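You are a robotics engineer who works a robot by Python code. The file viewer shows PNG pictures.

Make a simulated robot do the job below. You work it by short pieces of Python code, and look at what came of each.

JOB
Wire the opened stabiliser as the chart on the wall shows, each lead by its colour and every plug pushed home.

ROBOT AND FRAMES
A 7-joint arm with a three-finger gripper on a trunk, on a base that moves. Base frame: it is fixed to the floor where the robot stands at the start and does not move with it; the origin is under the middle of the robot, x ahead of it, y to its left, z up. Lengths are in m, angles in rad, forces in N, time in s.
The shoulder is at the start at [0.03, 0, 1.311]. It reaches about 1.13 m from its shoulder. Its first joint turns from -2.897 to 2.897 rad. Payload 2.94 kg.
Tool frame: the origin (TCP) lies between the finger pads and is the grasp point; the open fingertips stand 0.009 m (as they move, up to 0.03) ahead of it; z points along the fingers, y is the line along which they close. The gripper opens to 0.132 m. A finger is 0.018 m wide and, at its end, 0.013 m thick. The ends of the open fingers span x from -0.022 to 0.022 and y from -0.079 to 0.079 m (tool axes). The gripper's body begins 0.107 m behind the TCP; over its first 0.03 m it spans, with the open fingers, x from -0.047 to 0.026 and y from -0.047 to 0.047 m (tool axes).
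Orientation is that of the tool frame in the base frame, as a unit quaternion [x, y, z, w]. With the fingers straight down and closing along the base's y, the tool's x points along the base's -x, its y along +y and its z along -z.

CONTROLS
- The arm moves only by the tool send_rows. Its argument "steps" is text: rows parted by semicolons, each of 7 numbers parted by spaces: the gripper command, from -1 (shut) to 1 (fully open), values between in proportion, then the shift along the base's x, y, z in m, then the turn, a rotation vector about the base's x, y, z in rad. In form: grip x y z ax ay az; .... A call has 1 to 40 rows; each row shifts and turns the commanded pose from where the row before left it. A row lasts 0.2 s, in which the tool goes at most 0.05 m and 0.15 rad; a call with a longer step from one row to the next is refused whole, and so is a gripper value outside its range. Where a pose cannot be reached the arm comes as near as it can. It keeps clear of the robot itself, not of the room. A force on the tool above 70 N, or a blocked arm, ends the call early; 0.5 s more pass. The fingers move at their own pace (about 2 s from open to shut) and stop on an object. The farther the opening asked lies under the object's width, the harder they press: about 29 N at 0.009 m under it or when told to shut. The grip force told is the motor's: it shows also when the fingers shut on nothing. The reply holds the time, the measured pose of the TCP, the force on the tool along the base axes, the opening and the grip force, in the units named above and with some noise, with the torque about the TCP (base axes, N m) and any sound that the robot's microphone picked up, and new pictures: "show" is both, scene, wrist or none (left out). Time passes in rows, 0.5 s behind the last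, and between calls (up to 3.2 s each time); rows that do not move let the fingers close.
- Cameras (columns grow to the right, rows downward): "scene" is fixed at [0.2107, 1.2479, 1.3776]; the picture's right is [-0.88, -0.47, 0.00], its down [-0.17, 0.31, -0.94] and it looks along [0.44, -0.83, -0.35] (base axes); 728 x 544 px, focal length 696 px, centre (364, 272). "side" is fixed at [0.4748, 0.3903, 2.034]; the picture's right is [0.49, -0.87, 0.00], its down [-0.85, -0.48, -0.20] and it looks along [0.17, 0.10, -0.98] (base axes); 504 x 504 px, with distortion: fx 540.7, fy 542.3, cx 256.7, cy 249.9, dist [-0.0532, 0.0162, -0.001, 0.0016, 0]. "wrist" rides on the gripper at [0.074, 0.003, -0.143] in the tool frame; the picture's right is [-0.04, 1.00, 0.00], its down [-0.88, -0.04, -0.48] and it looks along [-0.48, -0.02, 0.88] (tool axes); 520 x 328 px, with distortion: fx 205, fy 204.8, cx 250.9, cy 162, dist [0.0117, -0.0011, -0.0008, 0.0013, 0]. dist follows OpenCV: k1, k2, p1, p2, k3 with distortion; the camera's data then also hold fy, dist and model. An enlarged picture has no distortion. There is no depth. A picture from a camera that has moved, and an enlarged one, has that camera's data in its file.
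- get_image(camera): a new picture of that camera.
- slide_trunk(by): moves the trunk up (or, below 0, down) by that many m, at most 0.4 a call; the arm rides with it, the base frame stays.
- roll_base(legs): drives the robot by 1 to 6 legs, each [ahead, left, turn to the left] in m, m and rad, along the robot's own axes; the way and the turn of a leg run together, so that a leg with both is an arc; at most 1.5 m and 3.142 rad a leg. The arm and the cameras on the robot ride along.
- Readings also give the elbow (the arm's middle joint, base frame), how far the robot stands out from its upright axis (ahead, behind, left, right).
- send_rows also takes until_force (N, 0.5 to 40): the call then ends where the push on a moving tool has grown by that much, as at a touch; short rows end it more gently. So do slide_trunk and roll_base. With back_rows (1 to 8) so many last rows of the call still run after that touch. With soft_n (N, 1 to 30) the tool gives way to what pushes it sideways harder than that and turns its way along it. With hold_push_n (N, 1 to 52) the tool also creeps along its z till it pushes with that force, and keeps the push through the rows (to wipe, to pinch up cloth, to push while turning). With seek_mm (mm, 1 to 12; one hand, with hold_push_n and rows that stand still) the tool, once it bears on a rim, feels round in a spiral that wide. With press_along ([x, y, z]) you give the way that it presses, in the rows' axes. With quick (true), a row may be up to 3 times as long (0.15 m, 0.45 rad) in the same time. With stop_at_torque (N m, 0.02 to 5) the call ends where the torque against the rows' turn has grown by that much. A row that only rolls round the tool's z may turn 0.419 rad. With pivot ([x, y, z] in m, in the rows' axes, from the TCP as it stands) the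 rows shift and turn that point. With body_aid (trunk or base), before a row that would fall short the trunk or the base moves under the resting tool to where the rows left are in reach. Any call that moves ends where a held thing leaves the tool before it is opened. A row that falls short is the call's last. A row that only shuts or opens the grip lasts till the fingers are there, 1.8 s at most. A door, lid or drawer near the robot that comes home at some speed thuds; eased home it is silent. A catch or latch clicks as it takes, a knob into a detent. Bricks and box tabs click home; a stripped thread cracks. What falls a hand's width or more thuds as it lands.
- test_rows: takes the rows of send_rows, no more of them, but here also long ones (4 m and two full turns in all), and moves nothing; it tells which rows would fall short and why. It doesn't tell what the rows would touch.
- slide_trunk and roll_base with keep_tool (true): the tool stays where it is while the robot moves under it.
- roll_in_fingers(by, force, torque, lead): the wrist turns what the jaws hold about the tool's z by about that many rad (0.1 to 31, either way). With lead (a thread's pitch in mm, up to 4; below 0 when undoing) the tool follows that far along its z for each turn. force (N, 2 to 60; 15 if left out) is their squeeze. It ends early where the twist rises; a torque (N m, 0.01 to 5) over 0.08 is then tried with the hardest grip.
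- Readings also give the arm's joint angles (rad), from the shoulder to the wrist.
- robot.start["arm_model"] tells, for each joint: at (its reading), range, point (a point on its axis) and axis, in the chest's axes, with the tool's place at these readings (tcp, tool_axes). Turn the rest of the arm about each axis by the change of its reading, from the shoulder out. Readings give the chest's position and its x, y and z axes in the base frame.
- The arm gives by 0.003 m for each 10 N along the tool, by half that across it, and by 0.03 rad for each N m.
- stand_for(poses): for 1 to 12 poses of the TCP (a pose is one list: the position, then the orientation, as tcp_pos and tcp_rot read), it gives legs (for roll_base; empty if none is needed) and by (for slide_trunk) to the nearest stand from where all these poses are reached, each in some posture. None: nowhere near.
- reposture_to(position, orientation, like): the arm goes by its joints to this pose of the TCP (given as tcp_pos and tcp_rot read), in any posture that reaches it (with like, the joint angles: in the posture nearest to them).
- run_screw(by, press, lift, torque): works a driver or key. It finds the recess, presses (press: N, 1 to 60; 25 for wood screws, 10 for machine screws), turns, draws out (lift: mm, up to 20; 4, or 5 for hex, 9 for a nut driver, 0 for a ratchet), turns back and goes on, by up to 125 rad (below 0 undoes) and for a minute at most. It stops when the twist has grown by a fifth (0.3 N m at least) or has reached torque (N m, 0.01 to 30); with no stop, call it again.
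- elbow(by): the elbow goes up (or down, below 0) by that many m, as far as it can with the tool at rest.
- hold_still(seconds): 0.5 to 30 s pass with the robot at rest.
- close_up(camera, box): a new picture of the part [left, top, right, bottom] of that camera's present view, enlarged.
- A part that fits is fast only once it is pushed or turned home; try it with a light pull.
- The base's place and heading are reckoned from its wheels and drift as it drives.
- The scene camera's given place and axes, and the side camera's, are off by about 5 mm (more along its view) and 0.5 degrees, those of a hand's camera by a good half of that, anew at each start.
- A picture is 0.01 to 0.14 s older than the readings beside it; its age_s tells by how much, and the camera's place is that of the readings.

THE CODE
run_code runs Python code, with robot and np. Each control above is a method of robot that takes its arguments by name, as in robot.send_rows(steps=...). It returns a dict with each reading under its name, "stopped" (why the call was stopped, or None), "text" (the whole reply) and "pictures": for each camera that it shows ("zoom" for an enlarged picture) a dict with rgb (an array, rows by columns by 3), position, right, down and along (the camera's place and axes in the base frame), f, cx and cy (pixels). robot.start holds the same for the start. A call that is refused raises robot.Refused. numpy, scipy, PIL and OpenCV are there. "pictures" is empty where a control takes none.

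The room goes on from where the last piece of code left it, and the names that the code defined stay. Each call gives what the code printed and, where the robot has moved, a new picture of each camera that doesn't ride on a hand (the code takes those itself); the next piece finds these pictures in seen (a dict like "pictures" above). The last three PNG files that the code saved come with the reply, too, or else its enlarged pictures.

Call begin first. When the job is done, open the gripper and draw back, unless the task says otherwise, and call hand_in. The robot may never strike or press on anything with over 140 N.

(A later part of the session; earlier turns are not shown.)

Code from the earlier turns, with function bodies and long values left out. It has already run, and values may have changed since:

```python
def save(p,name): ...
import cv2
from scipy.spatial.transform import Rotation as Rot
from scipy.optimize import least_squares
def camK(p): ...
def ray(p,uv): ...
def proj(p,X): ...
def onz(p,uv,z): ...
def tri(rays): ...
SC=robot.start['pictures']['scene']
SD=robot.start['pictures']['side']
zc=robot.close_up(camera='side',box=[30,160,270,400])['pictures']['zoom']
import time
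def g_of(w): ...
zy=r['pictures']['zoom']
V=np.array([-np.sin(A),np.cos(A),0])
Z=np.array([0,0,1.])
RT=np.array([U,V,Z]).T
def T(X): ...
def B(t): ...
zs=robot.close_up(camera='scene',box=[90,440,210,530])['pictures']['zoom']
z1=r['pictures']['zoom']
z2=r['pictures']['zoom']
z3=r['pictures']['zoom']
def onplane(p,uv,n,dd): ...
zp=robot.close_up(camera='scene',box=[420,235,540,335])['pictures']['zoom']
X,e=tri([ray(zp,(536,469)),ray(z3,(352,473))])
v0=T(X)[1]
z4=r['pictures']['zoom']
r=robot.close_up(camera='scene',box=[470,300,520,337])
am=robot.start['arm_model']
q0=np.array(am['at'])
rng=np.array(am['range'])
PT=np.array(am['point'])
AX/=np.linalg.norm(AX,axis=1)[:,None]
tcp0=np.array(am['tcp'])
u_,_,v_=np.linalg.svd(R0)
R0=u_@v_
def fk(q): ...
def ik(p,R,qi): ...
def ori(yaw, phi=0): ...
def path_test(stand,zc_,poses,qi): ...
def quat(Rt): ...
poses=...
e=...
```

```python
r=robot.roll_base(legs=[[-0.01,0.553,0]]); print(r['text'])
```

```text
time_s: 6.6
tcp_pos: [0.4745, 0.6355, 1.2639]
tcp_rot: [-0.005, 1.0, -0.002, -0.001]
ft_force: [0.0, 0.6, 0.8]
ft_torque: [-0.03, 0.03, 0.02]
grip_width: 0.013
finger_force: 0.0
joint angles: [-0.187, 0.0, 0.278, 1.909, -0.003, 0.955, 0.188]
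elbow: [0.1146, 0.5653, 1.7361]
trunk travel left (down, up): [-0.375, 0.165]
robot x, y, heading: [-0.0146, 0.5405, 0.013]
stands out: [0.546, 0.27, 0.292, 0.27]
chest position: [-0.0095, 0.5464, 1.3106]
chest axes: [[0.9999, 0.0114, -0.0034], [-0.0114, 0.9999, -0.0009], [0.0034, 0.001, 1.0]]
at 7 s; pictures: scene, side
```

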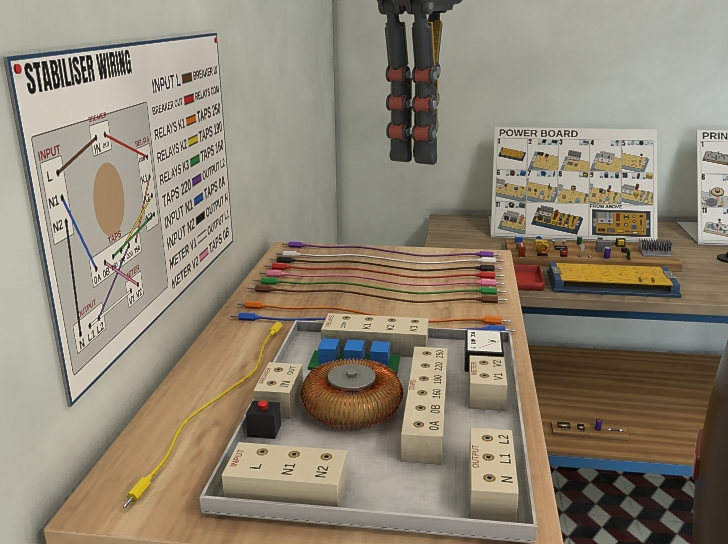

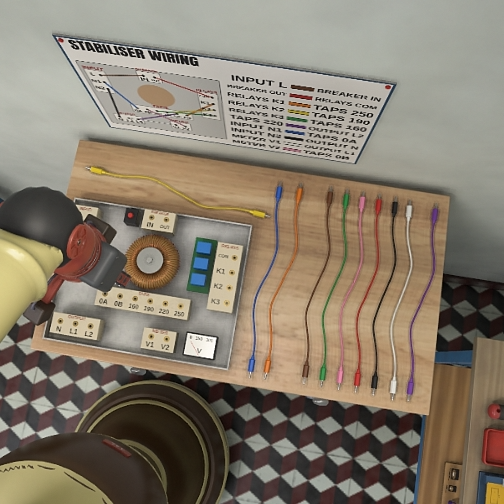

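```python
class St: pass
st=St(); st.r=r; st.w=0.013
def upd(r):
    if 'tcp_pos' in r: st.r=r
    return r
def cur(r=None):
    r=r or st.r
    return T(r['tcp_pos']), RT.T@Rot.from_quat(r['tcp_rot']).as_matrix()
def Ft(r=None):
    r=r or st.r
    return T(r.get('mean force',r['ft_force']))
def brief(r=None,tag=''):
    r=r or st.r; p,R=cur(r)
    print(tag,'p',p,'z',R[:,2].round(3),'yaw %.1f'%np.degrees(np.arctan2(-R[0,1],R[1,1])+np.pi),'F',Ft(r).round(1),'w %.4f'%r['grip_width'],'gf',r['finger_force'],'STOP:'+str(r['stopped']) if r['stopped'] else '', [l for l in r['text'].split('\n') if any(s in l for s in ('sound','short','click','thud','heard','felt','sank','seek'))] or '')
def rows_txt(rows):
    return ';'.join(f"{g_of(w):.4f} "+' '.join(f"{x:.5f}" for x in np.r_[B(dp),B(dr)]) for w,dp,dr in rows)
def send(rows,**kw):
    r=None
    for i in range(0,len(rows),40):
        r=upd(robot.send_rows(steps=rows_txt(rows[i:i+40]),**kw))
        st.w=rows[min(i+39,len(rows)-1)][0]
        if r['stopped']: break
    return r
O=np.zeros(3)
def seg(p0,R0_,p1,R1,w,v=0.03,om=0.12):
    dp=np.array(p1)-p0; dr=Rot.from_matrix(R1@R0_.T).as_rotvec()
    n=max(1,int(np.ceil(max(np.linalg.norm(dp)/v,np.linalg.norm(dr)/om))))
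    return [(w,dp/n,dr/n)]*n
def path_rows(wps,w=None,v=0.03,om=0.12):
    w=st.w if w is None else w
    p,R=cur(); rows=[]
    for p1,R1 in wps:
        p1=p if p1 is None else np.array(p1,float); R1=R if R1 is None else R1
        rows+=seg(p,R,p1,R1,w,v,om); p,R=p1,R1
    return rows,p,R
def go(wps,w=None,v=0.03,om=0.12,fine=0,**kw):
    rows,p,R=path_rows(wps,w,v,om)
    r=send(rows,**kw)
    for i in range(fine):
        if r['stopped']: break
        pc,Rc=cur()
        if np.linalg.norm(pc-p)<0.0004 and Rot.from_matrix(R@Rc.T).magnitude()<0.005: break
        r=send(seg(pc,Rc,p,R,st.w)+[(st.w,O,O)])
    return r
def rel(d,w=None,v=0.03,hold=0,**kw):
    w=st.w if w is None else w
    d=np.array(d,float); n=max(1,int(np.ceil(np.linalg.norm(d)/v)))
    return send([(w,d/n,O)]*n+[(w,O,O)]*hold,**kw)
def grip(w,n=2): return send([(w,O,O)]*n)
def zoom(cam,box): return robot.close_up(camera=cam,box=[float(b) for b in box])['pictures']['zoom']
def img(cam): return robot.get_image(camera=cam)['pictures'][cam]
upd(robot.slide_trunk(by=-0.12)); brief()
go([((0.66,0.50,1.10),ori(180))],fine=1); brief(); print(st.r['text'])
wp=img('wrist'); save(cv2.resize(wp['rgb'],None,fx=1.5,fy=1.5),'a.png')
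t0=time.time(); zz=zoom('wrist',[200,60,320,140]); print(time.time()-t0,zz['rgb'].shape,{a:b for a,b in zz.items() if a!='rgb'}); save(zz,'b.png')
```

```text
p [0.6648 0.4336 1.1447] z [-0.003 -0.003 -1.   ] yaw 160.4 F [-0.2  0.2 -0.2] w 0.0130 gf 0.1  
 p [0.6593 0.4996 1.1012] z [-0.002  0.    -1.   ] yaw 180.0 F [-0.1  0.   0.3] w 0.0130 gf 0.0  
time_s: 10.3
tcp_pos: [0.4463, 0.6965, 1.1012]
tcp_rot: [-0.175, 0.984, 0.0, -0.001]
ft_force: [-0.1, 0.0, 0.3]
ft_torque: [0.0, -0.02, 0.01]
grip_width: 0.013
finger_force: 0.0
joint angles: [-0.326, 0.003, 0.333, 1.953, 0.002, 0.85, -0.016]
elbow: [0.1239, 0.581, 1.6118]
joints allow a turn about the tool's z of: [2.967, -2.967]
trunk travel left (down, up): [-0.255, 0.285]
robot x, y, heading: [-0.0146, 0.5402, 0.011]
stands out: [0.524, 0.27, 0.293, 0.27]
chest position: [-0.0095, 0.5465, 1.1907]
chest axes: [[0.9999, 0.0113, -0.0032], [-0.0113, 0.9999, -0.0019], [0.0032, 0.0019, 1.0]]
0.6084489822387695 (327, 520, 3) {'position': array([0.3761, 0.6736, 1.2437]), 'right': array([-0.3052,  0.9523,  0.0013]), 'down': array([0.8396, 0.2684, 0.4723]), 'along': array([ 0.4494,  0.1452, -0.8814]), 'f': 842.4, 'cx': 222.8, 'cy': 417.6, 'age_s': 0.043}
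at 10 s; pictures: scene, side, a.png, b.png
```

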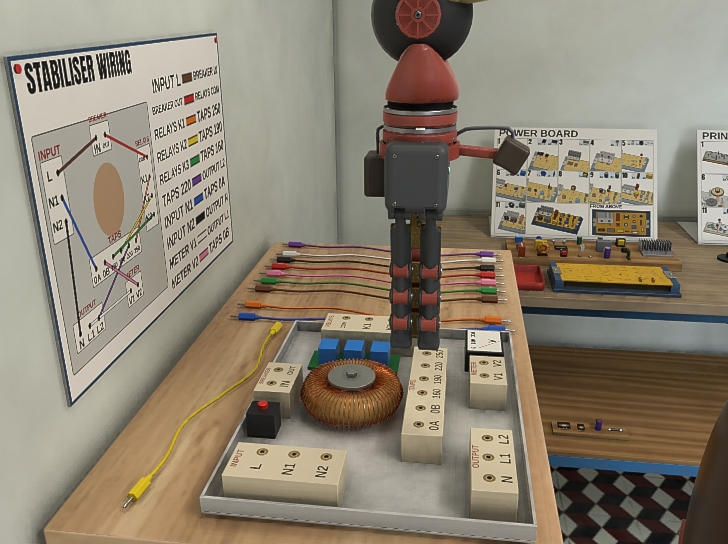

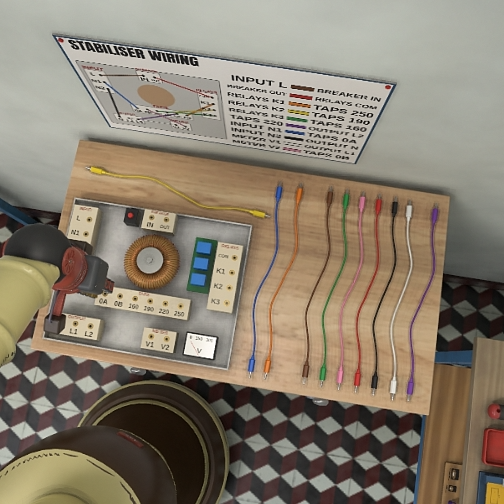

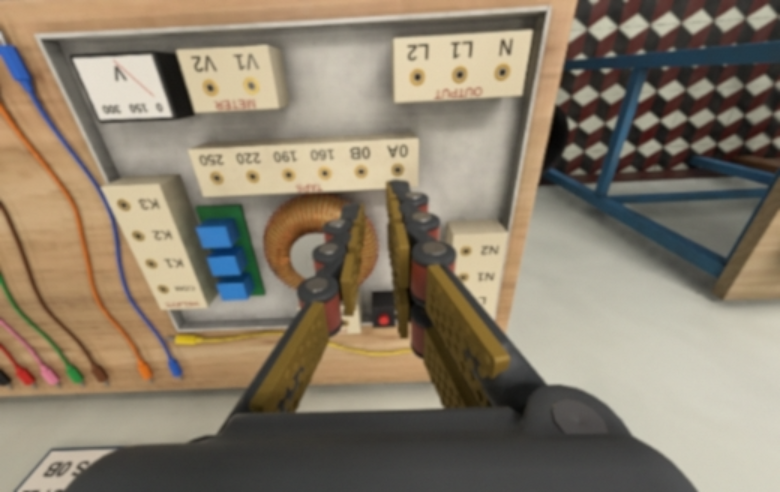

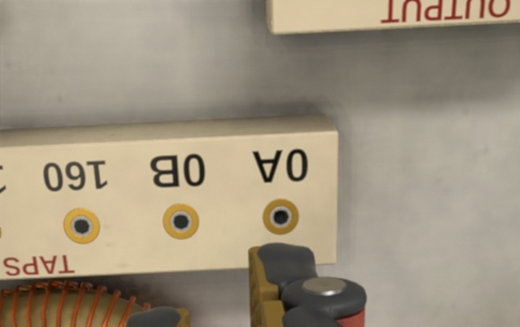

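```python
from scipy import ndimage as ndi
LAY={'L':(0.795,0.576),'N1':(0.765,0.576),'N2':(0.735,0.576),'IN':(0.819,0.4525),'OUT':(0.819,0.4225),'COM':(0.765,0.2765),'K1':(0.735,0.2765),'K2':(0.705,0.2765),'K3':(0.675,0.2765),
'0A':(0.6555,0.5125),'0B':(0.6555,0.4825),'160':(0.6555,0.4525),'190':(0.6555,0.4225),'220':(0.6555,0.3925),'250':(0.6555,0.3625),'V1':(0.5895,0.4075),'V2':(0.5895,0.3775),'L2':(0.5895,0.527),'L1':(0.5895,0.557),'N':(0.5895,0.587)}
def find_sockets(p,dist):
    rgb=p['rgb'].astype(float); g=rgb.mean(2); s=p['f']/dist  # px per m
    lab,n=ndi.label(g<85); out=[]
    gold=(rgb[...,0]-rgb[...,2])/(rgb[...,0]+1)>0.5
    gold&=(rgb[...,1]/(rgb[...,0]+1)>0.68)&(rgb[...,0]>90)
    for i,sl in enumerate(ndi.find_objects(lab)):
        m=lab[sl]==i+1; a=m.sum(); r0=0.002*s
        if a<0.15*np.pi*r0**2 or a>2*np.pi*r0**2: continue
        cy,cx=ndi.center_of_mass(m); cy+=sl[0].start; cx+=sl[1].start
        ys,xs=np.nonzero(m); C=np.cov(np.c_[xs,ys].T)+np.eye(2)/12; w_,E=np.linalg.eigh(C)
        if a/(4*np.pi*np.sqrt(w_[0]*w_[1]))<0.9: continue
        ang=np.linspace(0,2*np.pi,24,endpoint=False); ok=np.zeros(24,bool)
        for k in (1.9,2.2,2.5,2.8):
            pts=(E@(2*np.sqrt(w_)[:,None]*np.array([np.cos(ang),np.sin(ang)]))*k).T+[cx,cy]
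            pi=np.round(pts).astype(int); ins=(pi[:,0]>=0)&(pi[:,1]>=0)&(pi[:,0]<g.shape[1])&(pi[:,1]<g.shape[0])
            ok[ins]|=gold[pi[ins,1],pi[ins,0]]
        if ok.mean()>0.8: out.append((cx+0.5,cy+0.5))
    return out
groups=[['L','N1','N2'],['IN','OUT'],['COM','K1'],['K2','K3'],['0A','0B','160'],['190','220','250'],['V1','V2'],['L2','L1','N']]
def observe(cam,SP,m=14):
    full=img(cam); H,W=full['rgb'].shape[:2]; obs=[]
    for gr in groups:
        X=np.array([B(SP[k]) for k in gr]); 
        if ((X-full['position'])@full['along']).min()<0.05: continue
        uv=proj(full,X); lo=uv.min(0)-m; hi=uv.max(0)+m
        if lo[0]<0 or lo[1]<0 or hi[0]>W or hi[1]>H: continue
        z=zoom(cam,[*lo,*hi]); dist=(X.mean(0)-z['position'])@z['along']
        det=np.array(find_sockets(z,dist))
        if len(det)==0: continue
        for k in gr:
            pr=proj(z,B(SP[k])); e=[np.linalg.norm(onz(z,d,SP[k][2])-B(SP[k])) for d in det]; j=int(np.argmin(e))
            if e[j]<0.014: obs.append((k,{a:b for a,b in z.items() if a!='rgb'},det[j]))
    return obs
SP={k:np.array([*v,0.998]) for k,v in LAY.items()}
OBS=[]
def take():
    o=observe('wrist',SP); OBS.append((cur(),o))
    d=np.array([T(onz(z,uv,0.998))-SP[k] for k,z,uv in o]); print(len(o),[k for k,_,_ in o],d.mean(0),d.std(0))
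take()
go([((0.72,0.36,1.08),ori(180))],w=0.1,fine=1); take()
go([((0.76,0.52,1.08),ori(180))],fine=1); take()
go([((0.68,0.50,1.08),ori(90))],fine=1); take()
save(np.zeros((8,8,3),np.uint8),'a.png')
```

```text
17 ['N1', 'N2', 'COM', 'K1', 'K2', 'K3', '0A', '0B', '160', '190', '220', '250', 'V1', 'V2', 'L2', 'L1', 'N'] [-0.004   0.0059  0.    ] [0.0011 0.0021 0.    ]
12 ['L', 'N1', 'N2', 'OUT', 'K2', 'K3', '0A', '0B', '160', '190', '220', '250'] [-0.0037  0.0037  0.    ] [0.0013 0.0023 0.    ]
9 ['L', 'N1', 'N2', 'IN', 'COM', 'K1', '190', '220', '250'] [-0.002   0.0062  0.    ] [0.0012 0.0025 0.    ]
16 ['L', 'N1', 'N2', 'COM', 'K1', 'K2', 'K3', '160', '190', '220', '250', 'V1', 'V2', 'L2', 'L1', 'N'] [-0.0022  0.0087  0.    ] [0.0018 0.0031 0.    ]
at 19 s; pictures: scene, side, a.png
```

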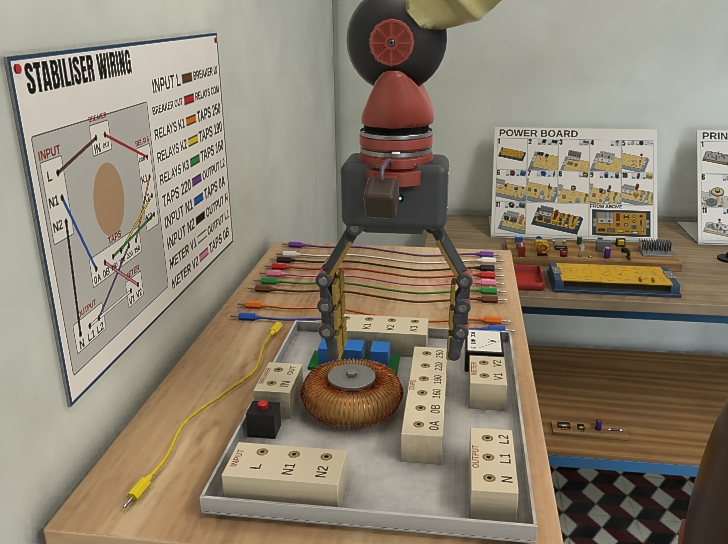

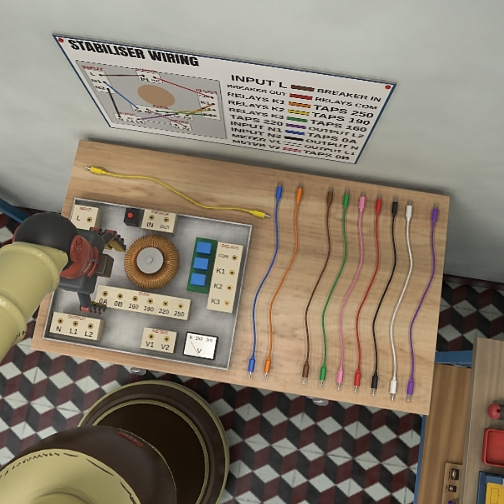

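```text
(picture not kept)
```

```python
go([((0.66,0.42,1.08),ori(20))],fine=1); take()
go([((0.66,0.40,1.10),ori(90)),((0.66,0.40,1.09),ori(90,30))],fine=1); take()
go([((0.70,0.45,1.16),ori(150))],fine=1); take()
go([((0.70,0.45,1.08),ori(225))],fine=1); take()
go([((0.68,0.42,1.08),ori(270))],fine=1); take()
go([((0.68,0.46,1.09),ori(270,25))],fine=1); take()
go([((0.68,0.40,1.12),ori(180))],fine=1); take()
go([((0.62,0.05,1.14),ori(180))],fine=1)
OS=observe('scene',SP,m=12); OD=observe('side',SP,m=8); print(len(OS),len(OD))
save(np.zeros((8,8,3),np.uint8),'a.png')
```

```text
11 ['COM', 'K1', 'K2', '0A', '0B', '160', '190', '220', '250', 'V1', 'V2'] [-0.0016  0.0065  0.    ] [0.001  0.0018 0.    ]
18 ['L', 'N1', 'N2', 'IN', 'OUT', 'COM', 'K1', 'K2', 'K3', '0A', '0B', '160', '190', '250', 'V2', 'L2', 'L1', 'N'] [-0.0042  0.0043  0.    ] [0.0015 0.0021 0.    ]
11 ['L', 'N1', 'N2', 'IN', 'OUT', 'COM', 'K3', '0A', '0B', '250', 'V2'] [-0.0032  0.0061  0.    ] [0.001  0.0015 0.    ]
12 ['L', 'N1', 'N2', 'IN', 'COM', 'K1', '0B', '160', '190', 'L2', 'L1', 'N'] [-0.003   0.0024  0.    ] [0.0022 0.003  0.    ]
14 ['L', 'N1', 'N2', 'IN', 'OUT', '0B', '160', '190', '220', 'V1', 'V2', 'L2', 'L1', 'N'] [-0.0021  0.0019  0.    ] [0.0022 0.0021 0.    ]
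14 ['L', 'N1', 'N2', 'IN', 'OUT', '0A', '0B', '160', '250', 'V1', 'V2', 'L2', 'L1', 'N'] [-0.0025  0.006   0.    ] [0.002 0.002 0.   ]
14 ['N2', 'IN', 'OUT', 'K2', 'K3', '0A', '0B', '160', '190', '220', '250', 'V1', 'L2', 'L1'] [-0.0043  0.0048  0.    ] [0.0014 0.0018 0.    ]
20 19
at 47 s; pictures: scene, side, a.png
```

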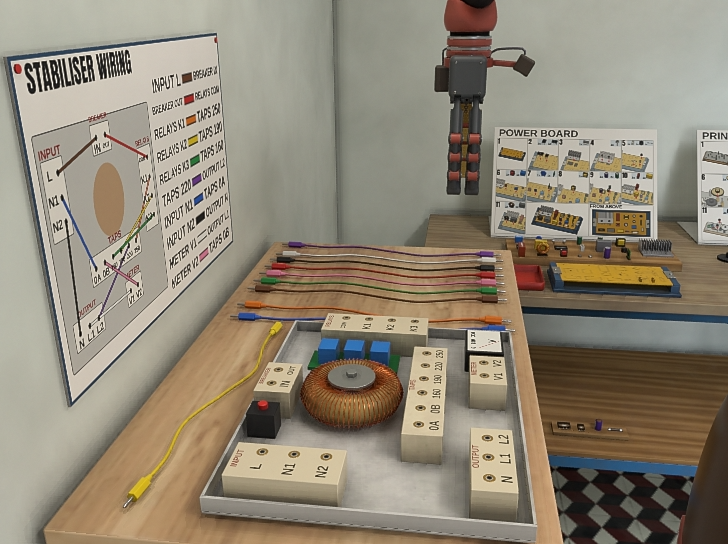

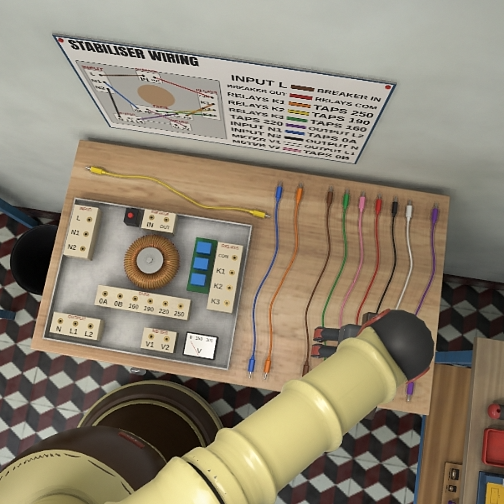

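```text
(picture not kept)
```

```python
blocks=[(['L','N1','N2'],(-1,0)),(['IN','OUT'],(0,-1)),(['COM','K1','K2','K3'],(-1,0)),(['0A','0B','160','190','220','250'],(0,-1)),(['V1','V2'],(0,-1)),(['L2','L1','N'],(0,1))]
def model(x):
    out={}; Ry=Rot.from_rotvec([x[14],x[15],x[12]]).as_matrix()
    for b,(ks,d) in enumerate(blocks):
        for i,k in enumerate(ks):
            l=np.array([x[2*b]+0.03*i*d[0]-0.7,x[2*b+1]+0.03*i*d[1]-0.44,0])
            out[k]=Ry@l+np.array([0.7,0.44,x[13]])
    return out
def corr(p,c):
    K,d,R,pos=camK(p); q=dict(p)
    R2=Rot.from_rotvec(c[:3]).as_matrix()@R
    q['right'],q['down'],q['along']=R2; q['position']=pos+R.T@c[3:6]; return q
def pj(p,X):
    K,d,R,c=camK(p); Y=R@(X-c); return np.array([K[0,0]*Y[0]/Y[2]+K[0,2],K[1,1]*Y[1]/Y[2]+K[1,2]]),Y[2]
def prep(o): return [(k,)+camK(z)+(np.array(uv),) for k,z,uv in o]
PO=[prep(o) for _,o in OBS]; PS=prep(OS); PD=prep(OD)
def rs(po,M,c,dt=O,dr=O):
    Rc=Rot.from_rotvec(c[:3]).as_matrix(); Rd=Rot.from_rotvec(dr).as_matrix(); e=[]
    for k,K,d,R,pos,uv in po:
        Y=Rd@Rc@(R@(B(M[k])-pos-dt)-c[3:6])
        e.append((np.array([K[0,0]*Y[0]/Y[2]+K[0,2],K[1,1]*Y[1]/Y[2]+K[1,2]])-uv)*Y[2]/K[0,0])
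    return np.array(e).ravel()
def res(x,parts=False):
    M=model(x); e=[]
    for i,po in enumerate(PO):
        d=x[34+6*i:40+6*i]; e.append(rs(po,M,x[16:22],d[:3],d[3:])/0.0002); e.append(d[:3]/0.0005); e.append(d[3:]/0.002)
    e.append(rs(PS,M,x[22:28])/0.0002); e.append(rs(PD,M,x[28:34])/0.0003)
    e.append(x[14:16]/0.002); e.append(x[16:19]/0.008); e.append(x[19:22]/0.004)
    for j in (22,28): e.append(x[j:j+3]/0.015); e.append(x[j+3:j+6]/0.012)
    return e if parts else np.concatenate(e)
x0=np.zeros(34+6*len(PO)); x0[:12]=np.array([LAY[b[0][0]] for b in blocks]).ravel(); x0[13]=0.998
sol=least_squares(res,x0,loss='soft_l1',x_scale=0.001); x=sol.x
print(x[:12],'yaw',np.degrees(x[12]),'z',x[13],x[14:16]); print('wrist',x[16:22]);print('scene',x[22:28]);print('side',x[28:34])
print(x[34:].reshape(-1,6)*1000)
print([round(float(np.sqrt((e**2).mean())),2) for e in res(x,True)])
M=model(x)
for k in M: print(k,M[k])
```

```text
[0.7928 0.5813 0.8168 0.4583 0.7627 0.2813 0.6527 0.5183 0.5867 0.4133 0.5867 0.5333] yaw -0.08326841753271749 z 0.9912874440393183 [0.0002 0.0006]
wrist [ 0.0001  0.0014 -0.0038  0.0006 -0.0008  0.0005]
scene [ 0.0054  0.003  -0.0063  0.0034  0.004  -0.004 ]
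side [ 0.003  -0.0015 -0.0025 -0.0066  0.0012  0.0003]
[[-0.1025  0.666  -0.6502  1.6944  0.4009 -1.3591]
 [ 0.2065 -0.6852 -0.6461  0.2765 -0.4864  0.8802]
 [-0.5838  0.2242 -0.6041 -0.8482  0.2538 -0.0478]
 [-0.1253  0.1465  0.7567 -0.3485  0.3129 -0.1275]
 [-0.0428  0.5372  0.1477 -0.5903  0.929  -0.5933]
 [ 0.3833 -0.2276 -0.6686  0.5295 -1.3801 -1.2055]
 [ 0.0993 -0.4206 -1.2076 -0.5432  0.8518  0.7533]
 [-0.5145  0.2366  0.9709  0.4865 -0.7128  0.9423]
 [-0.1886  0.1095  0.5118  0.1768 -0.4812 -0.9738]
 [ 0.2784 -0.5319  0.4808 -0.1722  0.0191  0.2185]
 [ 0.5167 -0.1541  0.4554 -0.3391  0.2339  1.1241]]
[0.19, 1.08, 0.64, 0.23, 1.11, 0.3, 0.2, 1.0, 0.26, 0.15, 0.9, 0.14, 0.16, 0.65, 0.36, 0.15, 0.93, 0.55, 0.16, 1.48, 0.36, 0.15, 1.3, 0.37, 0.18, 0.64, 0.32, 0.3, 0.89, 0.08, 0.19, 0.81, 0.35, 0.16, 0.1, 0.23, 0.29, 0.16, 0.34, 0.32, 0.16, 0.32]
L [0.793  0.5811 0.9913]
N1 [0.763  0.5812 0.9913]
N2 [0.733  0.5812 0.9913]
IN [0.8168 0.4581 0.9912]
OUT [0.8168 0.4281 0.9912]
COM [0.7625 0.2812 0.9912]
K1 [0.7325 0.2812 0.9912]
K2 [0.7025 0.2813 0.9912]
K3 [0.6725 0.2813 0.9913]
0A [0.6528 0.5183 0.9913]
0B [0.6528 0.4883 0.9913]
160 [0.6528 0.4583 0.9913]
190 [0.6527 0.4283 0.9913]
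220 [0.6527 0.3983 0.9913]
250 [0.6526 0.3683 0.9913]
V1 [0.5867 0.4134 0.9913]
V2 [0.5866 0.3834 0.9913]
L2 [0.5869 0.5334 0.9914]
L1 [0.5869 0.5634 0.9914]
N [0.587  0.5934 0.9914]
at 47 s; pictures: none, as the robot has not moved
```

```python
CC={'wrist':x[16:22].copy(),'scene':x[22:28].copy(),'side':x[28:34].copy()}
SP={k:M[k].copy() for k in M}; ZS=0.9913
def zm(cam,box): return corr(zoom(cam,box),CC[cam])
def im(cam): return corr(img(cam),CC[cam])
FULL={'scene':corr(SC,CC['scene']),'side':corr(SD,CC['side'])}
def look(cam,Pt,half=0.04):
    full=FULL[cam] if cam!='wrist' else im('wrist')
    H,W=full['rgb'].shape[:2]; uv=proj(full,B(Pt)); d=(B(Pt)-full['position'])@full['along']; h=half*full['f']/d; wv=h*W/H
    c=np.array([np.clip(uv[0],wv,W-wv),np.clip(uv[1],h,H-h)])
    return zm(cam,[max(0,c[0]-wv),max(0,c[1]-h),min(W,c[0]+wv),min(H,c[1]+h)])
def PZ(p,uv,z): return T(onz(p,uv,z))
def TR(*a):
    X,e=tri([ray(a[i],a[i+1]) for i in range(0,len(a),2)]); return T(X),np.round(e,4)
cs=lambda p:corr(p,CC['scene']); cd=lambda p:corr(p,CC['side'])
print('BL',TR(cs(z1),(57,294),cd(zc),(97,81)),'FL',TR(cs(z2),(600,446),cd(zc),(29,372)))
print('orange tip',TR(cs(zp),(536,469),cd(z4),(151,298)))
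print('yellow front',TR(cs(zs),(254,349),cd(zy),(110,141)))
go([((0.63,0.235,1.04),ori(180))],w=0.03,fine=1); brief()
a=look('wrist',(0.59,0.24,0.97),0.055); save(a,'a.png')
b=look('scene',(0.61,0.25,1.0),0.05); save(b,'b.png')
```

```text
BL (array([0.8364, 0.6271, 0.9736]), array([0.0003, 0.0003])) FL (array([0.5496, 0.6269, 0.9732]), array([0., 0.]))
orange tip (array([0.5412, 0.1856, 0.9543]), array([0.0001, 0.0001]))
yellow front (array([0.9088, 0.6151, 0.9547]), array([0., 0.]))
 p [0.6293 0.2344 1.0401] z [-0.002 -0.002 -1.   ] yaw 179.8 F [ 0.1  0.1 -0.2] w 0.0306 gf 0.0
at 50 s; pictures: scene, side, a.png, b.png
```

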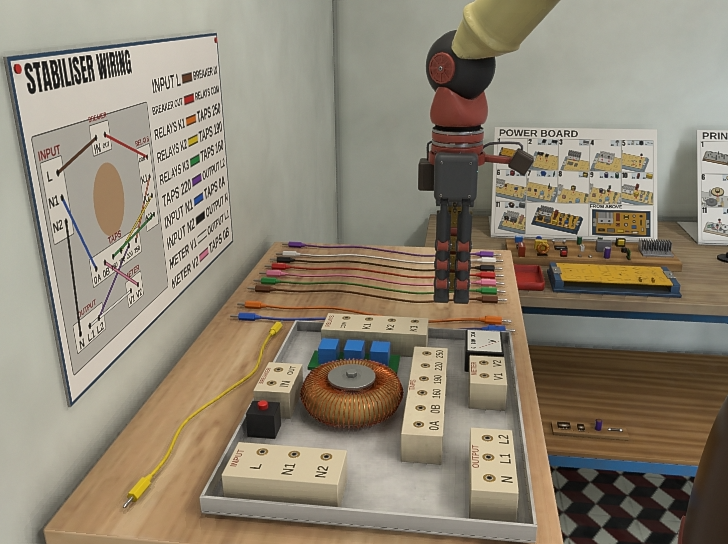

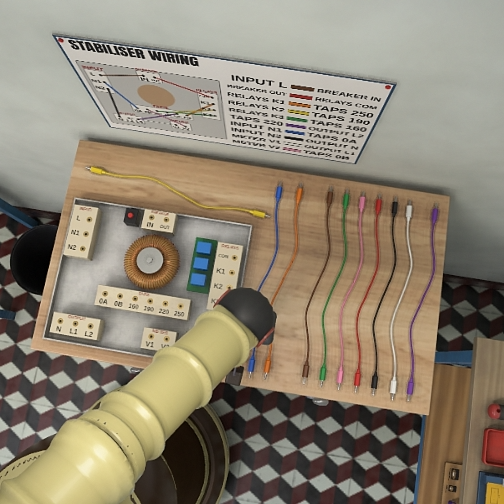

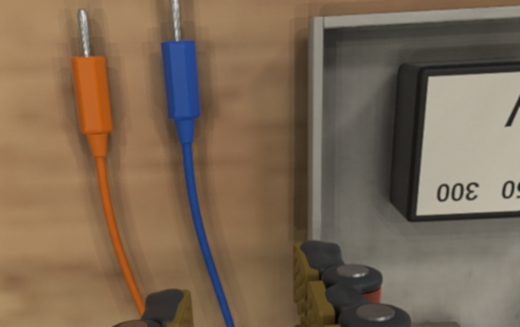

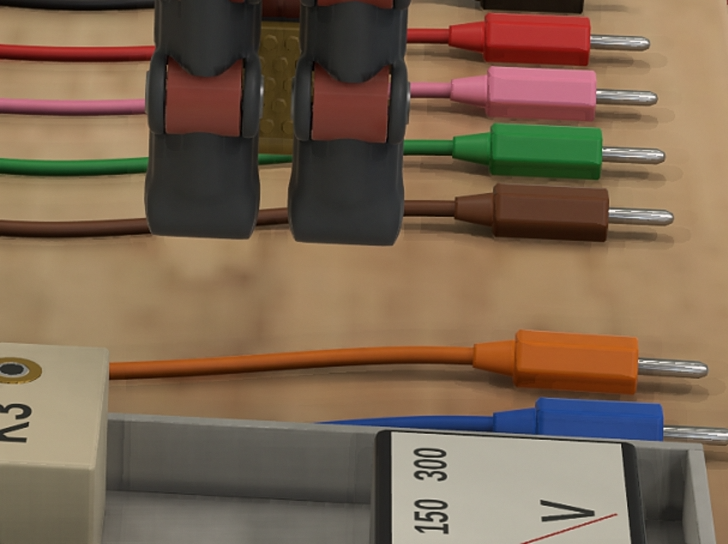

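```python
ZW=0.9733; ZP=0.9546
for uv in [(319,25),(315,235)]: print('wall',PZ(a,uv,ZW))
for uv in [(420,66),(411,219)]: print('meter',PZ(a,uv,0.991))
print('corner',TR(a,(313,17),b,(706,447)))
for n,f_,r_ in [('blue',(179,42),(184,118)),('orange',(89,57),(97,133))]: print(n,PZ(a,f_,ZP),PZ(a,r_,ZP))
print('orange tip',TR(a,(84,12),b,(706,369)))
go([((0.60,0.147,0.985),ori(180))],w=0.012,fine=1); brief()
r=rel([0,0,-0.022],v=0.001,until_force=3); brief(); print(r['text'])
b=look('scene',(0.60,0.147,0.965),0.03); save(b,'b.png')
rel([0,0,0.02]); brief()
```

```text
wall [0.5509 0.2589 0.9733]
wall [0.6145 0.2581 0.9733]
meter [0.5626 0.2854 0.991 ]
meter [0.6057 0.2864 0.991 ]
corner (array([0.5477, 0.2574, 0.9716]), array([0.001, 0.001]))
blue [0.5531 0.215  0.9546] [0.5763 0.2144 0.9546]
orange [0.556  0.1846 0.9546] [0.5797 0.1834 0.9546]
orange tip (array([0.5422, 0.1852, 0.9542]), array([0.0009, 0.0009]))
 p [0.5998 0.1465 0.9851] z [-0.002 -0.002 -1.   ] yaw 179.8 F [ 0.9 -0.2 -0.1] w 0.0115 gf 0.1  
 p [0.6004 0.1473 0.9789] z [-0.    -0.002 -1.   ] yaw 179.8 F [ 0.3 -0.3  1.5] w 0.0115 gf 0.1 STOP:stopped in row 9: the force on the tool changed by as much as was asked; the commanded pose now lies on the row's line, as far along as the tool got 
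time_s: 53.9
tcp_pos: [0.5126, 0.3456, 0.9789]
tcp_rot: [-0.174, 0.985, -0.001, 0.0]
ft_force: [0.4, -0.2, 1.5]
ft_torque: [0.04, -0.07, -0.02]
grip_width: 0.0115
finger_force: 0.1
joint angles: [0.394, 0.223, 0.564, 1.677, -0.002, 0.672, -0.733]
elbow: [0.2368, 0.4552, 1.5456]
joints allow a turn about the tool's z of: [3.665, -2.269]
trunk travel left (down, up): [-0.263, 0.277]
robot x, y, heading: [-0.0146, 0.5402, 0.011]
stands out: [0.587, 0.27, 0.289, 0.27]
chest position: [-0.0087, 0.543, 1.1984]
chest axes: [[0.9999, 0.0113, -0.0042], [-0.0113, 0.9999, 0.0006], [0.0042, -0.0005, 1.0]]
stopped in row 9: the force on the tool changed by as much as was asked; the commanded pose now lies on the row's line, as far along as the tool got
 p [0.6    0.1493 0.9998] z [-0.002 -0.002 -1.   ] yaw 179.8 F [0.1 0.3 0.8] w 0.0115 gf 0.0
at 55 s; pictures: scene, side, b.png
```

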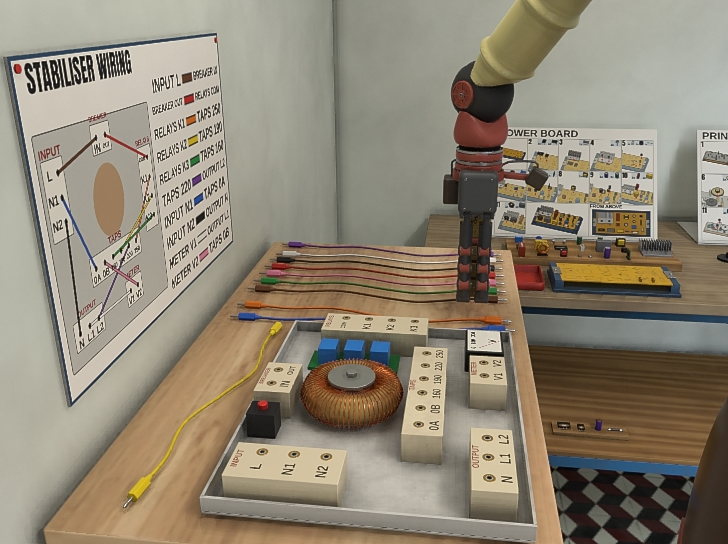

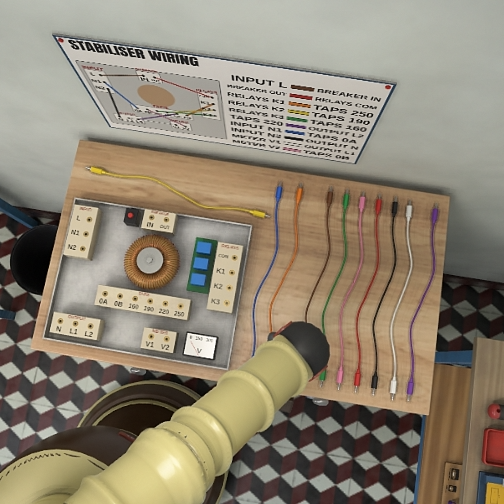

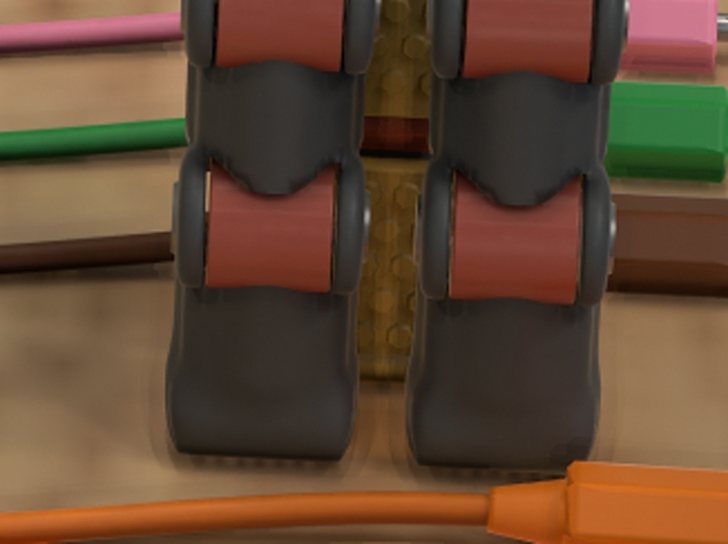

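```python
FT=0.0295; ZT=0.9495
def settle(p,R,n=3,tol=0.0004):
    for i in range(n):
        pc,Rc=cur()
        if np.linalg.norm(pc-p)<tol and Rot.from_matrix(R@Rc.T).magnitude()<0.005: break
        send(seg(pc,Rc,p,R,st.w)+[(st.w,O,O)])
c=np.array([0.5679,0.1842,0]); R=ori(177.1)
go([(c+[0,0,0.998],R)],w=0.020); grip(0.020,1); settle(c+[0,0,0.998],R); brief()
a=look('wrist',c+[0,0,0.96],0.03); save(a,'a.png')
go([(c+[0,0,0.983],R)],v=0.004); settle(c+[0,0,0.983],R); brief()
r=rel([0,0,-0.006],v=0.001,until_force=2.5); brief()
rel([0,0,0.0008],hold=1); brief()
b=look('wrist',c+[0,0,0.955],0.03); save(b,'b.png')
for w in (0.012,0.009,0.006):
    grip(w,3); brief()
cc=look('wrist',c+[0,0,0.955],0.03); save(cc,'c.png')
```

```text
p [0.5676 0.1857 0.998 ] z [ 0.004  0.001 -1.   ] yaw 177.2 F [-0.1 -0.6 -0.1] w 0.0198 gf 0.0  
 p [0.5674 0.1836 0.9836] z [-0.001 -0.004 -1.   ] yaw 177.2 F [0.2 0.7 0. ] w 0.0198 gf 0.1  
 p [0.5673 0.1828 0.9794] z [-0.001 -0.004 -1.   ] yaw 177.2 F [ 0.8 -0.3  1.6] w 0.0198 gf 0.0 STOP:stopped in row 6: the force on the tool changed by as much as was asked; the commanded pose now lies on the row's line, as far along as the tool got 
 p [0.5666 0.1838 0.9782] z [-0.001 -0.004 -1.   ] yaw 177.2 F [-1.1  0.6  0.2] w 0.0198 gf 0.1  
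 p [0.5667 0.1826 0.981 ] z [-0.    -0.002 -1.   ] yaw 177.2 F [ 0.  -0.1  0.3] w 0.0119 gf 0.3  
 p [0.5673 0.1828 0.9814] z [-0.    -0.002 -1.   ] yaw 177.2 F [ 0.2 -0.   0.7] w 0.0119 gf 7.2  
 p [0.5659 0.1842 0.9801] z [-0.002 -0.002 -1.   ] yaw 177.2 F [ 0.6 -0.4  1.4] w 0.0119 gf 16.4
at 68 s; pictures: scene, side, a.png, b.png, c.png
```

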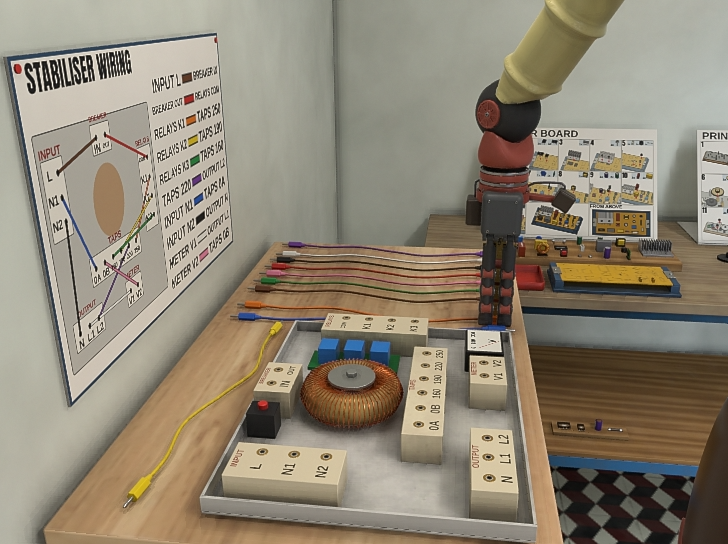

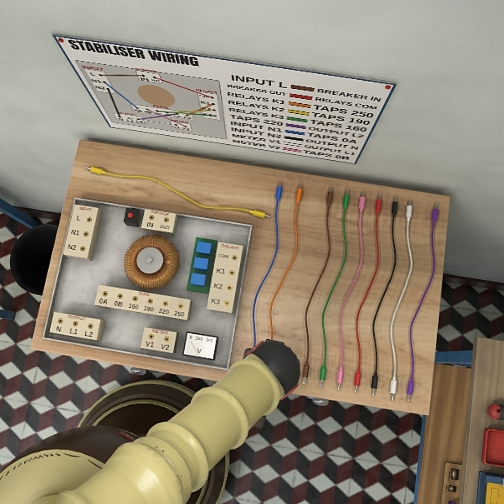

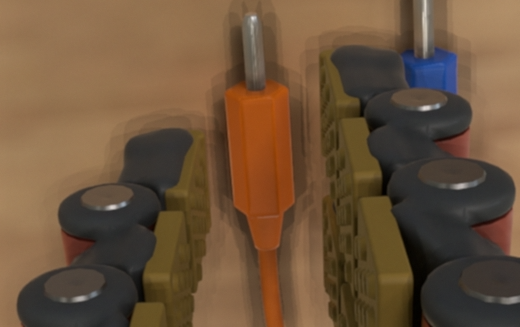

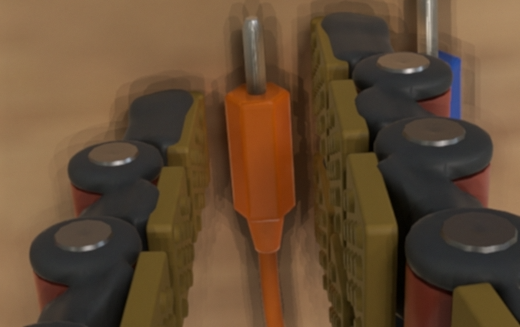

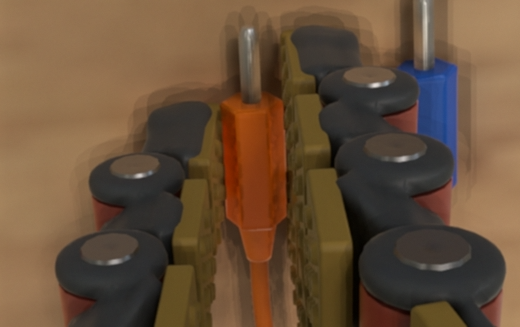

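```python
rel([0,0,0.05],v=0.015,hold=1); brief()
ims=[]
for i in range(8):
    upd(robot.hold_still(seconds=0.5)); p,_=cur()
    z=look('scene',(0.566,0.184,1.005),0.025); g=cv2.cvtColor(z['rgb'],cv2.COLOR_RGB2GRAY).astype(np.float32)
    if i==0: tp=g[60:300,150:580].copy()
    m=cv2.matchTemplate(g,tp,cv2.TM_CCOEFF_NORMED); _,_,_,loc=cv2.minMaxLoc(m)
    w_=img('wrist')
    print(p,(np.array(loc)-[150,60])*0.92/z['f']*1000,T(w_['position']))
save(z,'a.png')
```

```text
p [0.5663 0.1839 1.0286] z [-0.002 -0.002 -1.   ] yaw 177.2 F [-0.6 -0.4 -0.4] w 0.0119 gf 15.9  
[0.5662 0.184  1.0284] [0. 0.] [0.4933 0.1903 1.1724]
[0.5662 0.184  1.0283] [-0.0867  0.    ] [0.4933 0.1903 1.1724]
[0.5662 0.184  1.0283] [-0.0867  0.    ] [0.4934 0.1902 1.1723]
[0.5662 0.184  1.0283] [-0.0867  0.    ] [0.4934 0.1901 1.1723]
[0.5662 0.184  1.0283] [-0.0867  0.    ] [0.4934 0.1902 1.1724]
[0.5662 0.184  1.0283] [-0.0867  0.    ] [0.4934 0.1902 1.1723]
[0.5662 0.184  1.0283] [-0.0867  0.    ] [0.4934 0.1902 1.1723]
[0.5662 0.184  1.0283] [-0.0867  0.    ] [0.4934 0.1902 1.1724]
at 74 s; pictures: scene, side, a.png
```

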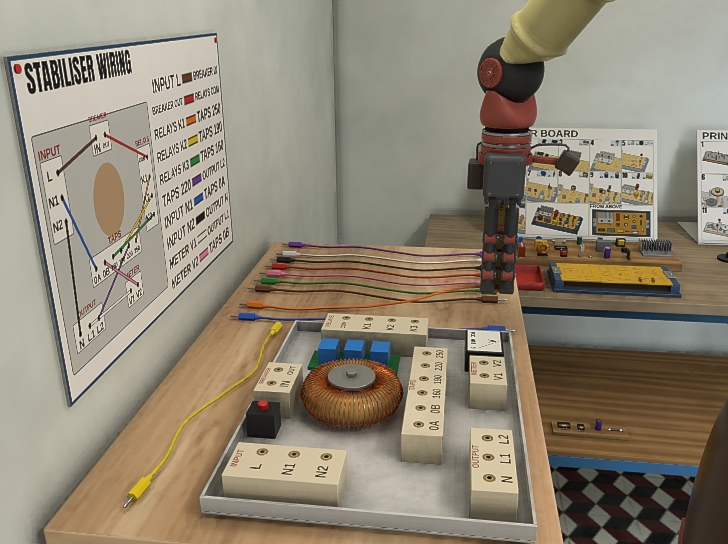

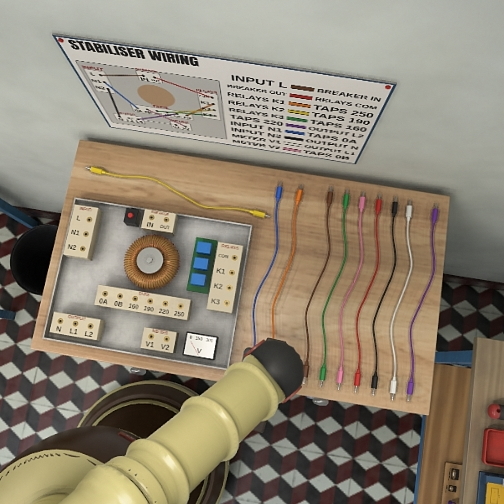

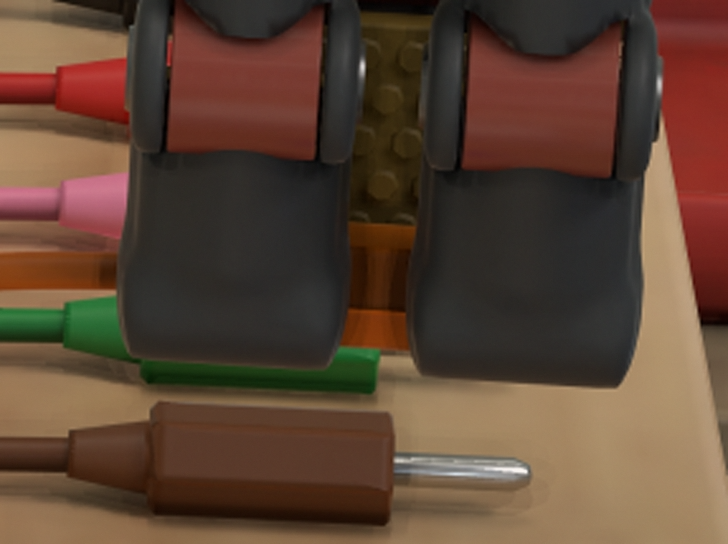

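```python
VW=0.2587
go([((0.58,0.21,1.09),ori(150)),((0.61,0.25,1.10),ori(90)),((0.62,VW,1.08),ori(0)),((0.62,VW,1.025),ori(0))],v=0.02); settle(np.array((0.62,VW,1.025)),ori(0)); brief(); print(st.r['joint angles'])
a=look('wrist',(0.63,VW,0.99),0.03); save(a,'a.png')
b=look('scene',(0.62,VW,1.0),0.05); save(b,'b.png')
```

```text
p [0.6209 0.2596 1.022 ] z [-0.002  0.002 -1.   ] yaw 0.1 F [0.  0.1 0.3] w 0.0119 gf 16.4  
[0.194, 0.056, 0.56, 1.799, 0.003, 0.726, 2.602]
at 83 s; pictures: scene, side, a.png, b.png
```

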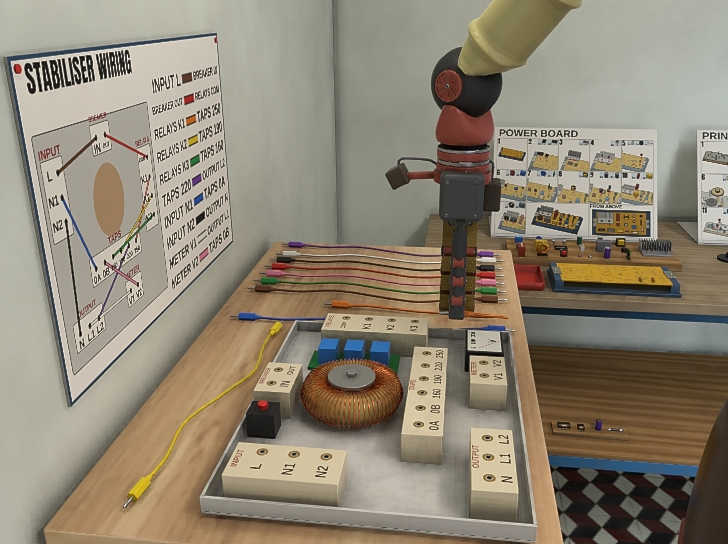

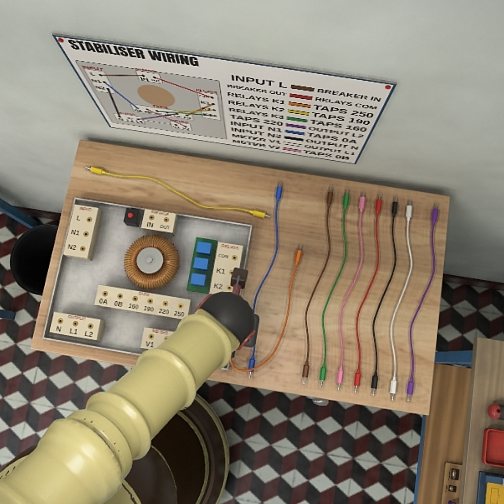

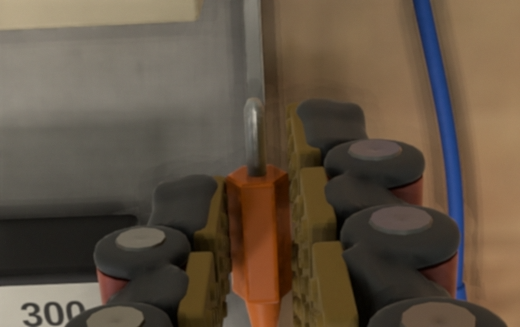

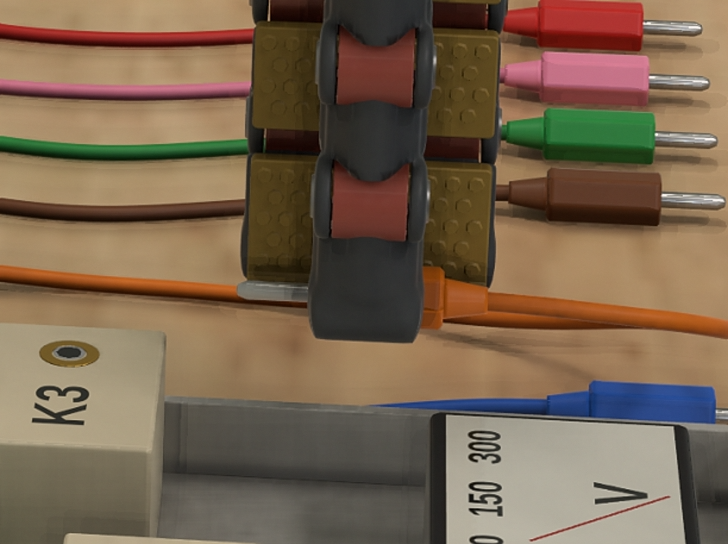

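```python
for i in range(3):
    upd(robot.hold_still(seconds=0.5)); brief()
p,R=cur()
rel(np.array([0.62,VW,1.010])-p,v=0.004,hold=2); brief()
r=rel([0,0,-0.011],v=0.001,until_force=3); brief()
grip(0.010,3); brief()
a=look('wrist',(0.63,VW,0.98),0.03); save(a,'a.png')
b=look('scene',(0.62,VW,0.99),0.04); save(b,'b.png')
```

```text
p [0.6207 0.2596 1.0222] z [ 0.     0.002 -1.   ] yaw 0.1 F [ 0.3  0.1 -0.1] w 0.0119 gf 16.0  
 p [0.6208 0.2596 1.0221] z [ 0.     0.002 -1.   ] yaw 0.1 F [-0.2  0.3  0. ] w 0.0119 gf 16.0  
 p [0.6208 0.2596 1.0222] z [ 0.     0.002 -1.   ] yaw 0.1 F [0.1 0.3 0.2] w 0.0119 gf 16.5  
 p [0.6198 0.2584 1.009 ] z [ 0.     0.002 -1.   ] yaw 0.1 F [ 0.1 -0.3 -0.5] w 0.0119 gf 16.2  
 p [0.6201 0.2589 1.004 ] z [ 0.     0.002 -1.   ] yaw 0.1 F [-0.1  1.1  1.3] w 0.0119 gf 16.3 STOP:stopped in row 8: the force on the tool changed by as much as was asked; the commanded pose now lies on the row's line, as far along as the tool got 
 p [0.6203 0.2587 1.0039] z [-0.002  0.002 -1.   ] yaw 0.1 F [-0.2  0.6  1.6] w 0.0119 gf 4.7
at 89 s; pictures: scene, side, a.png, b.png
```

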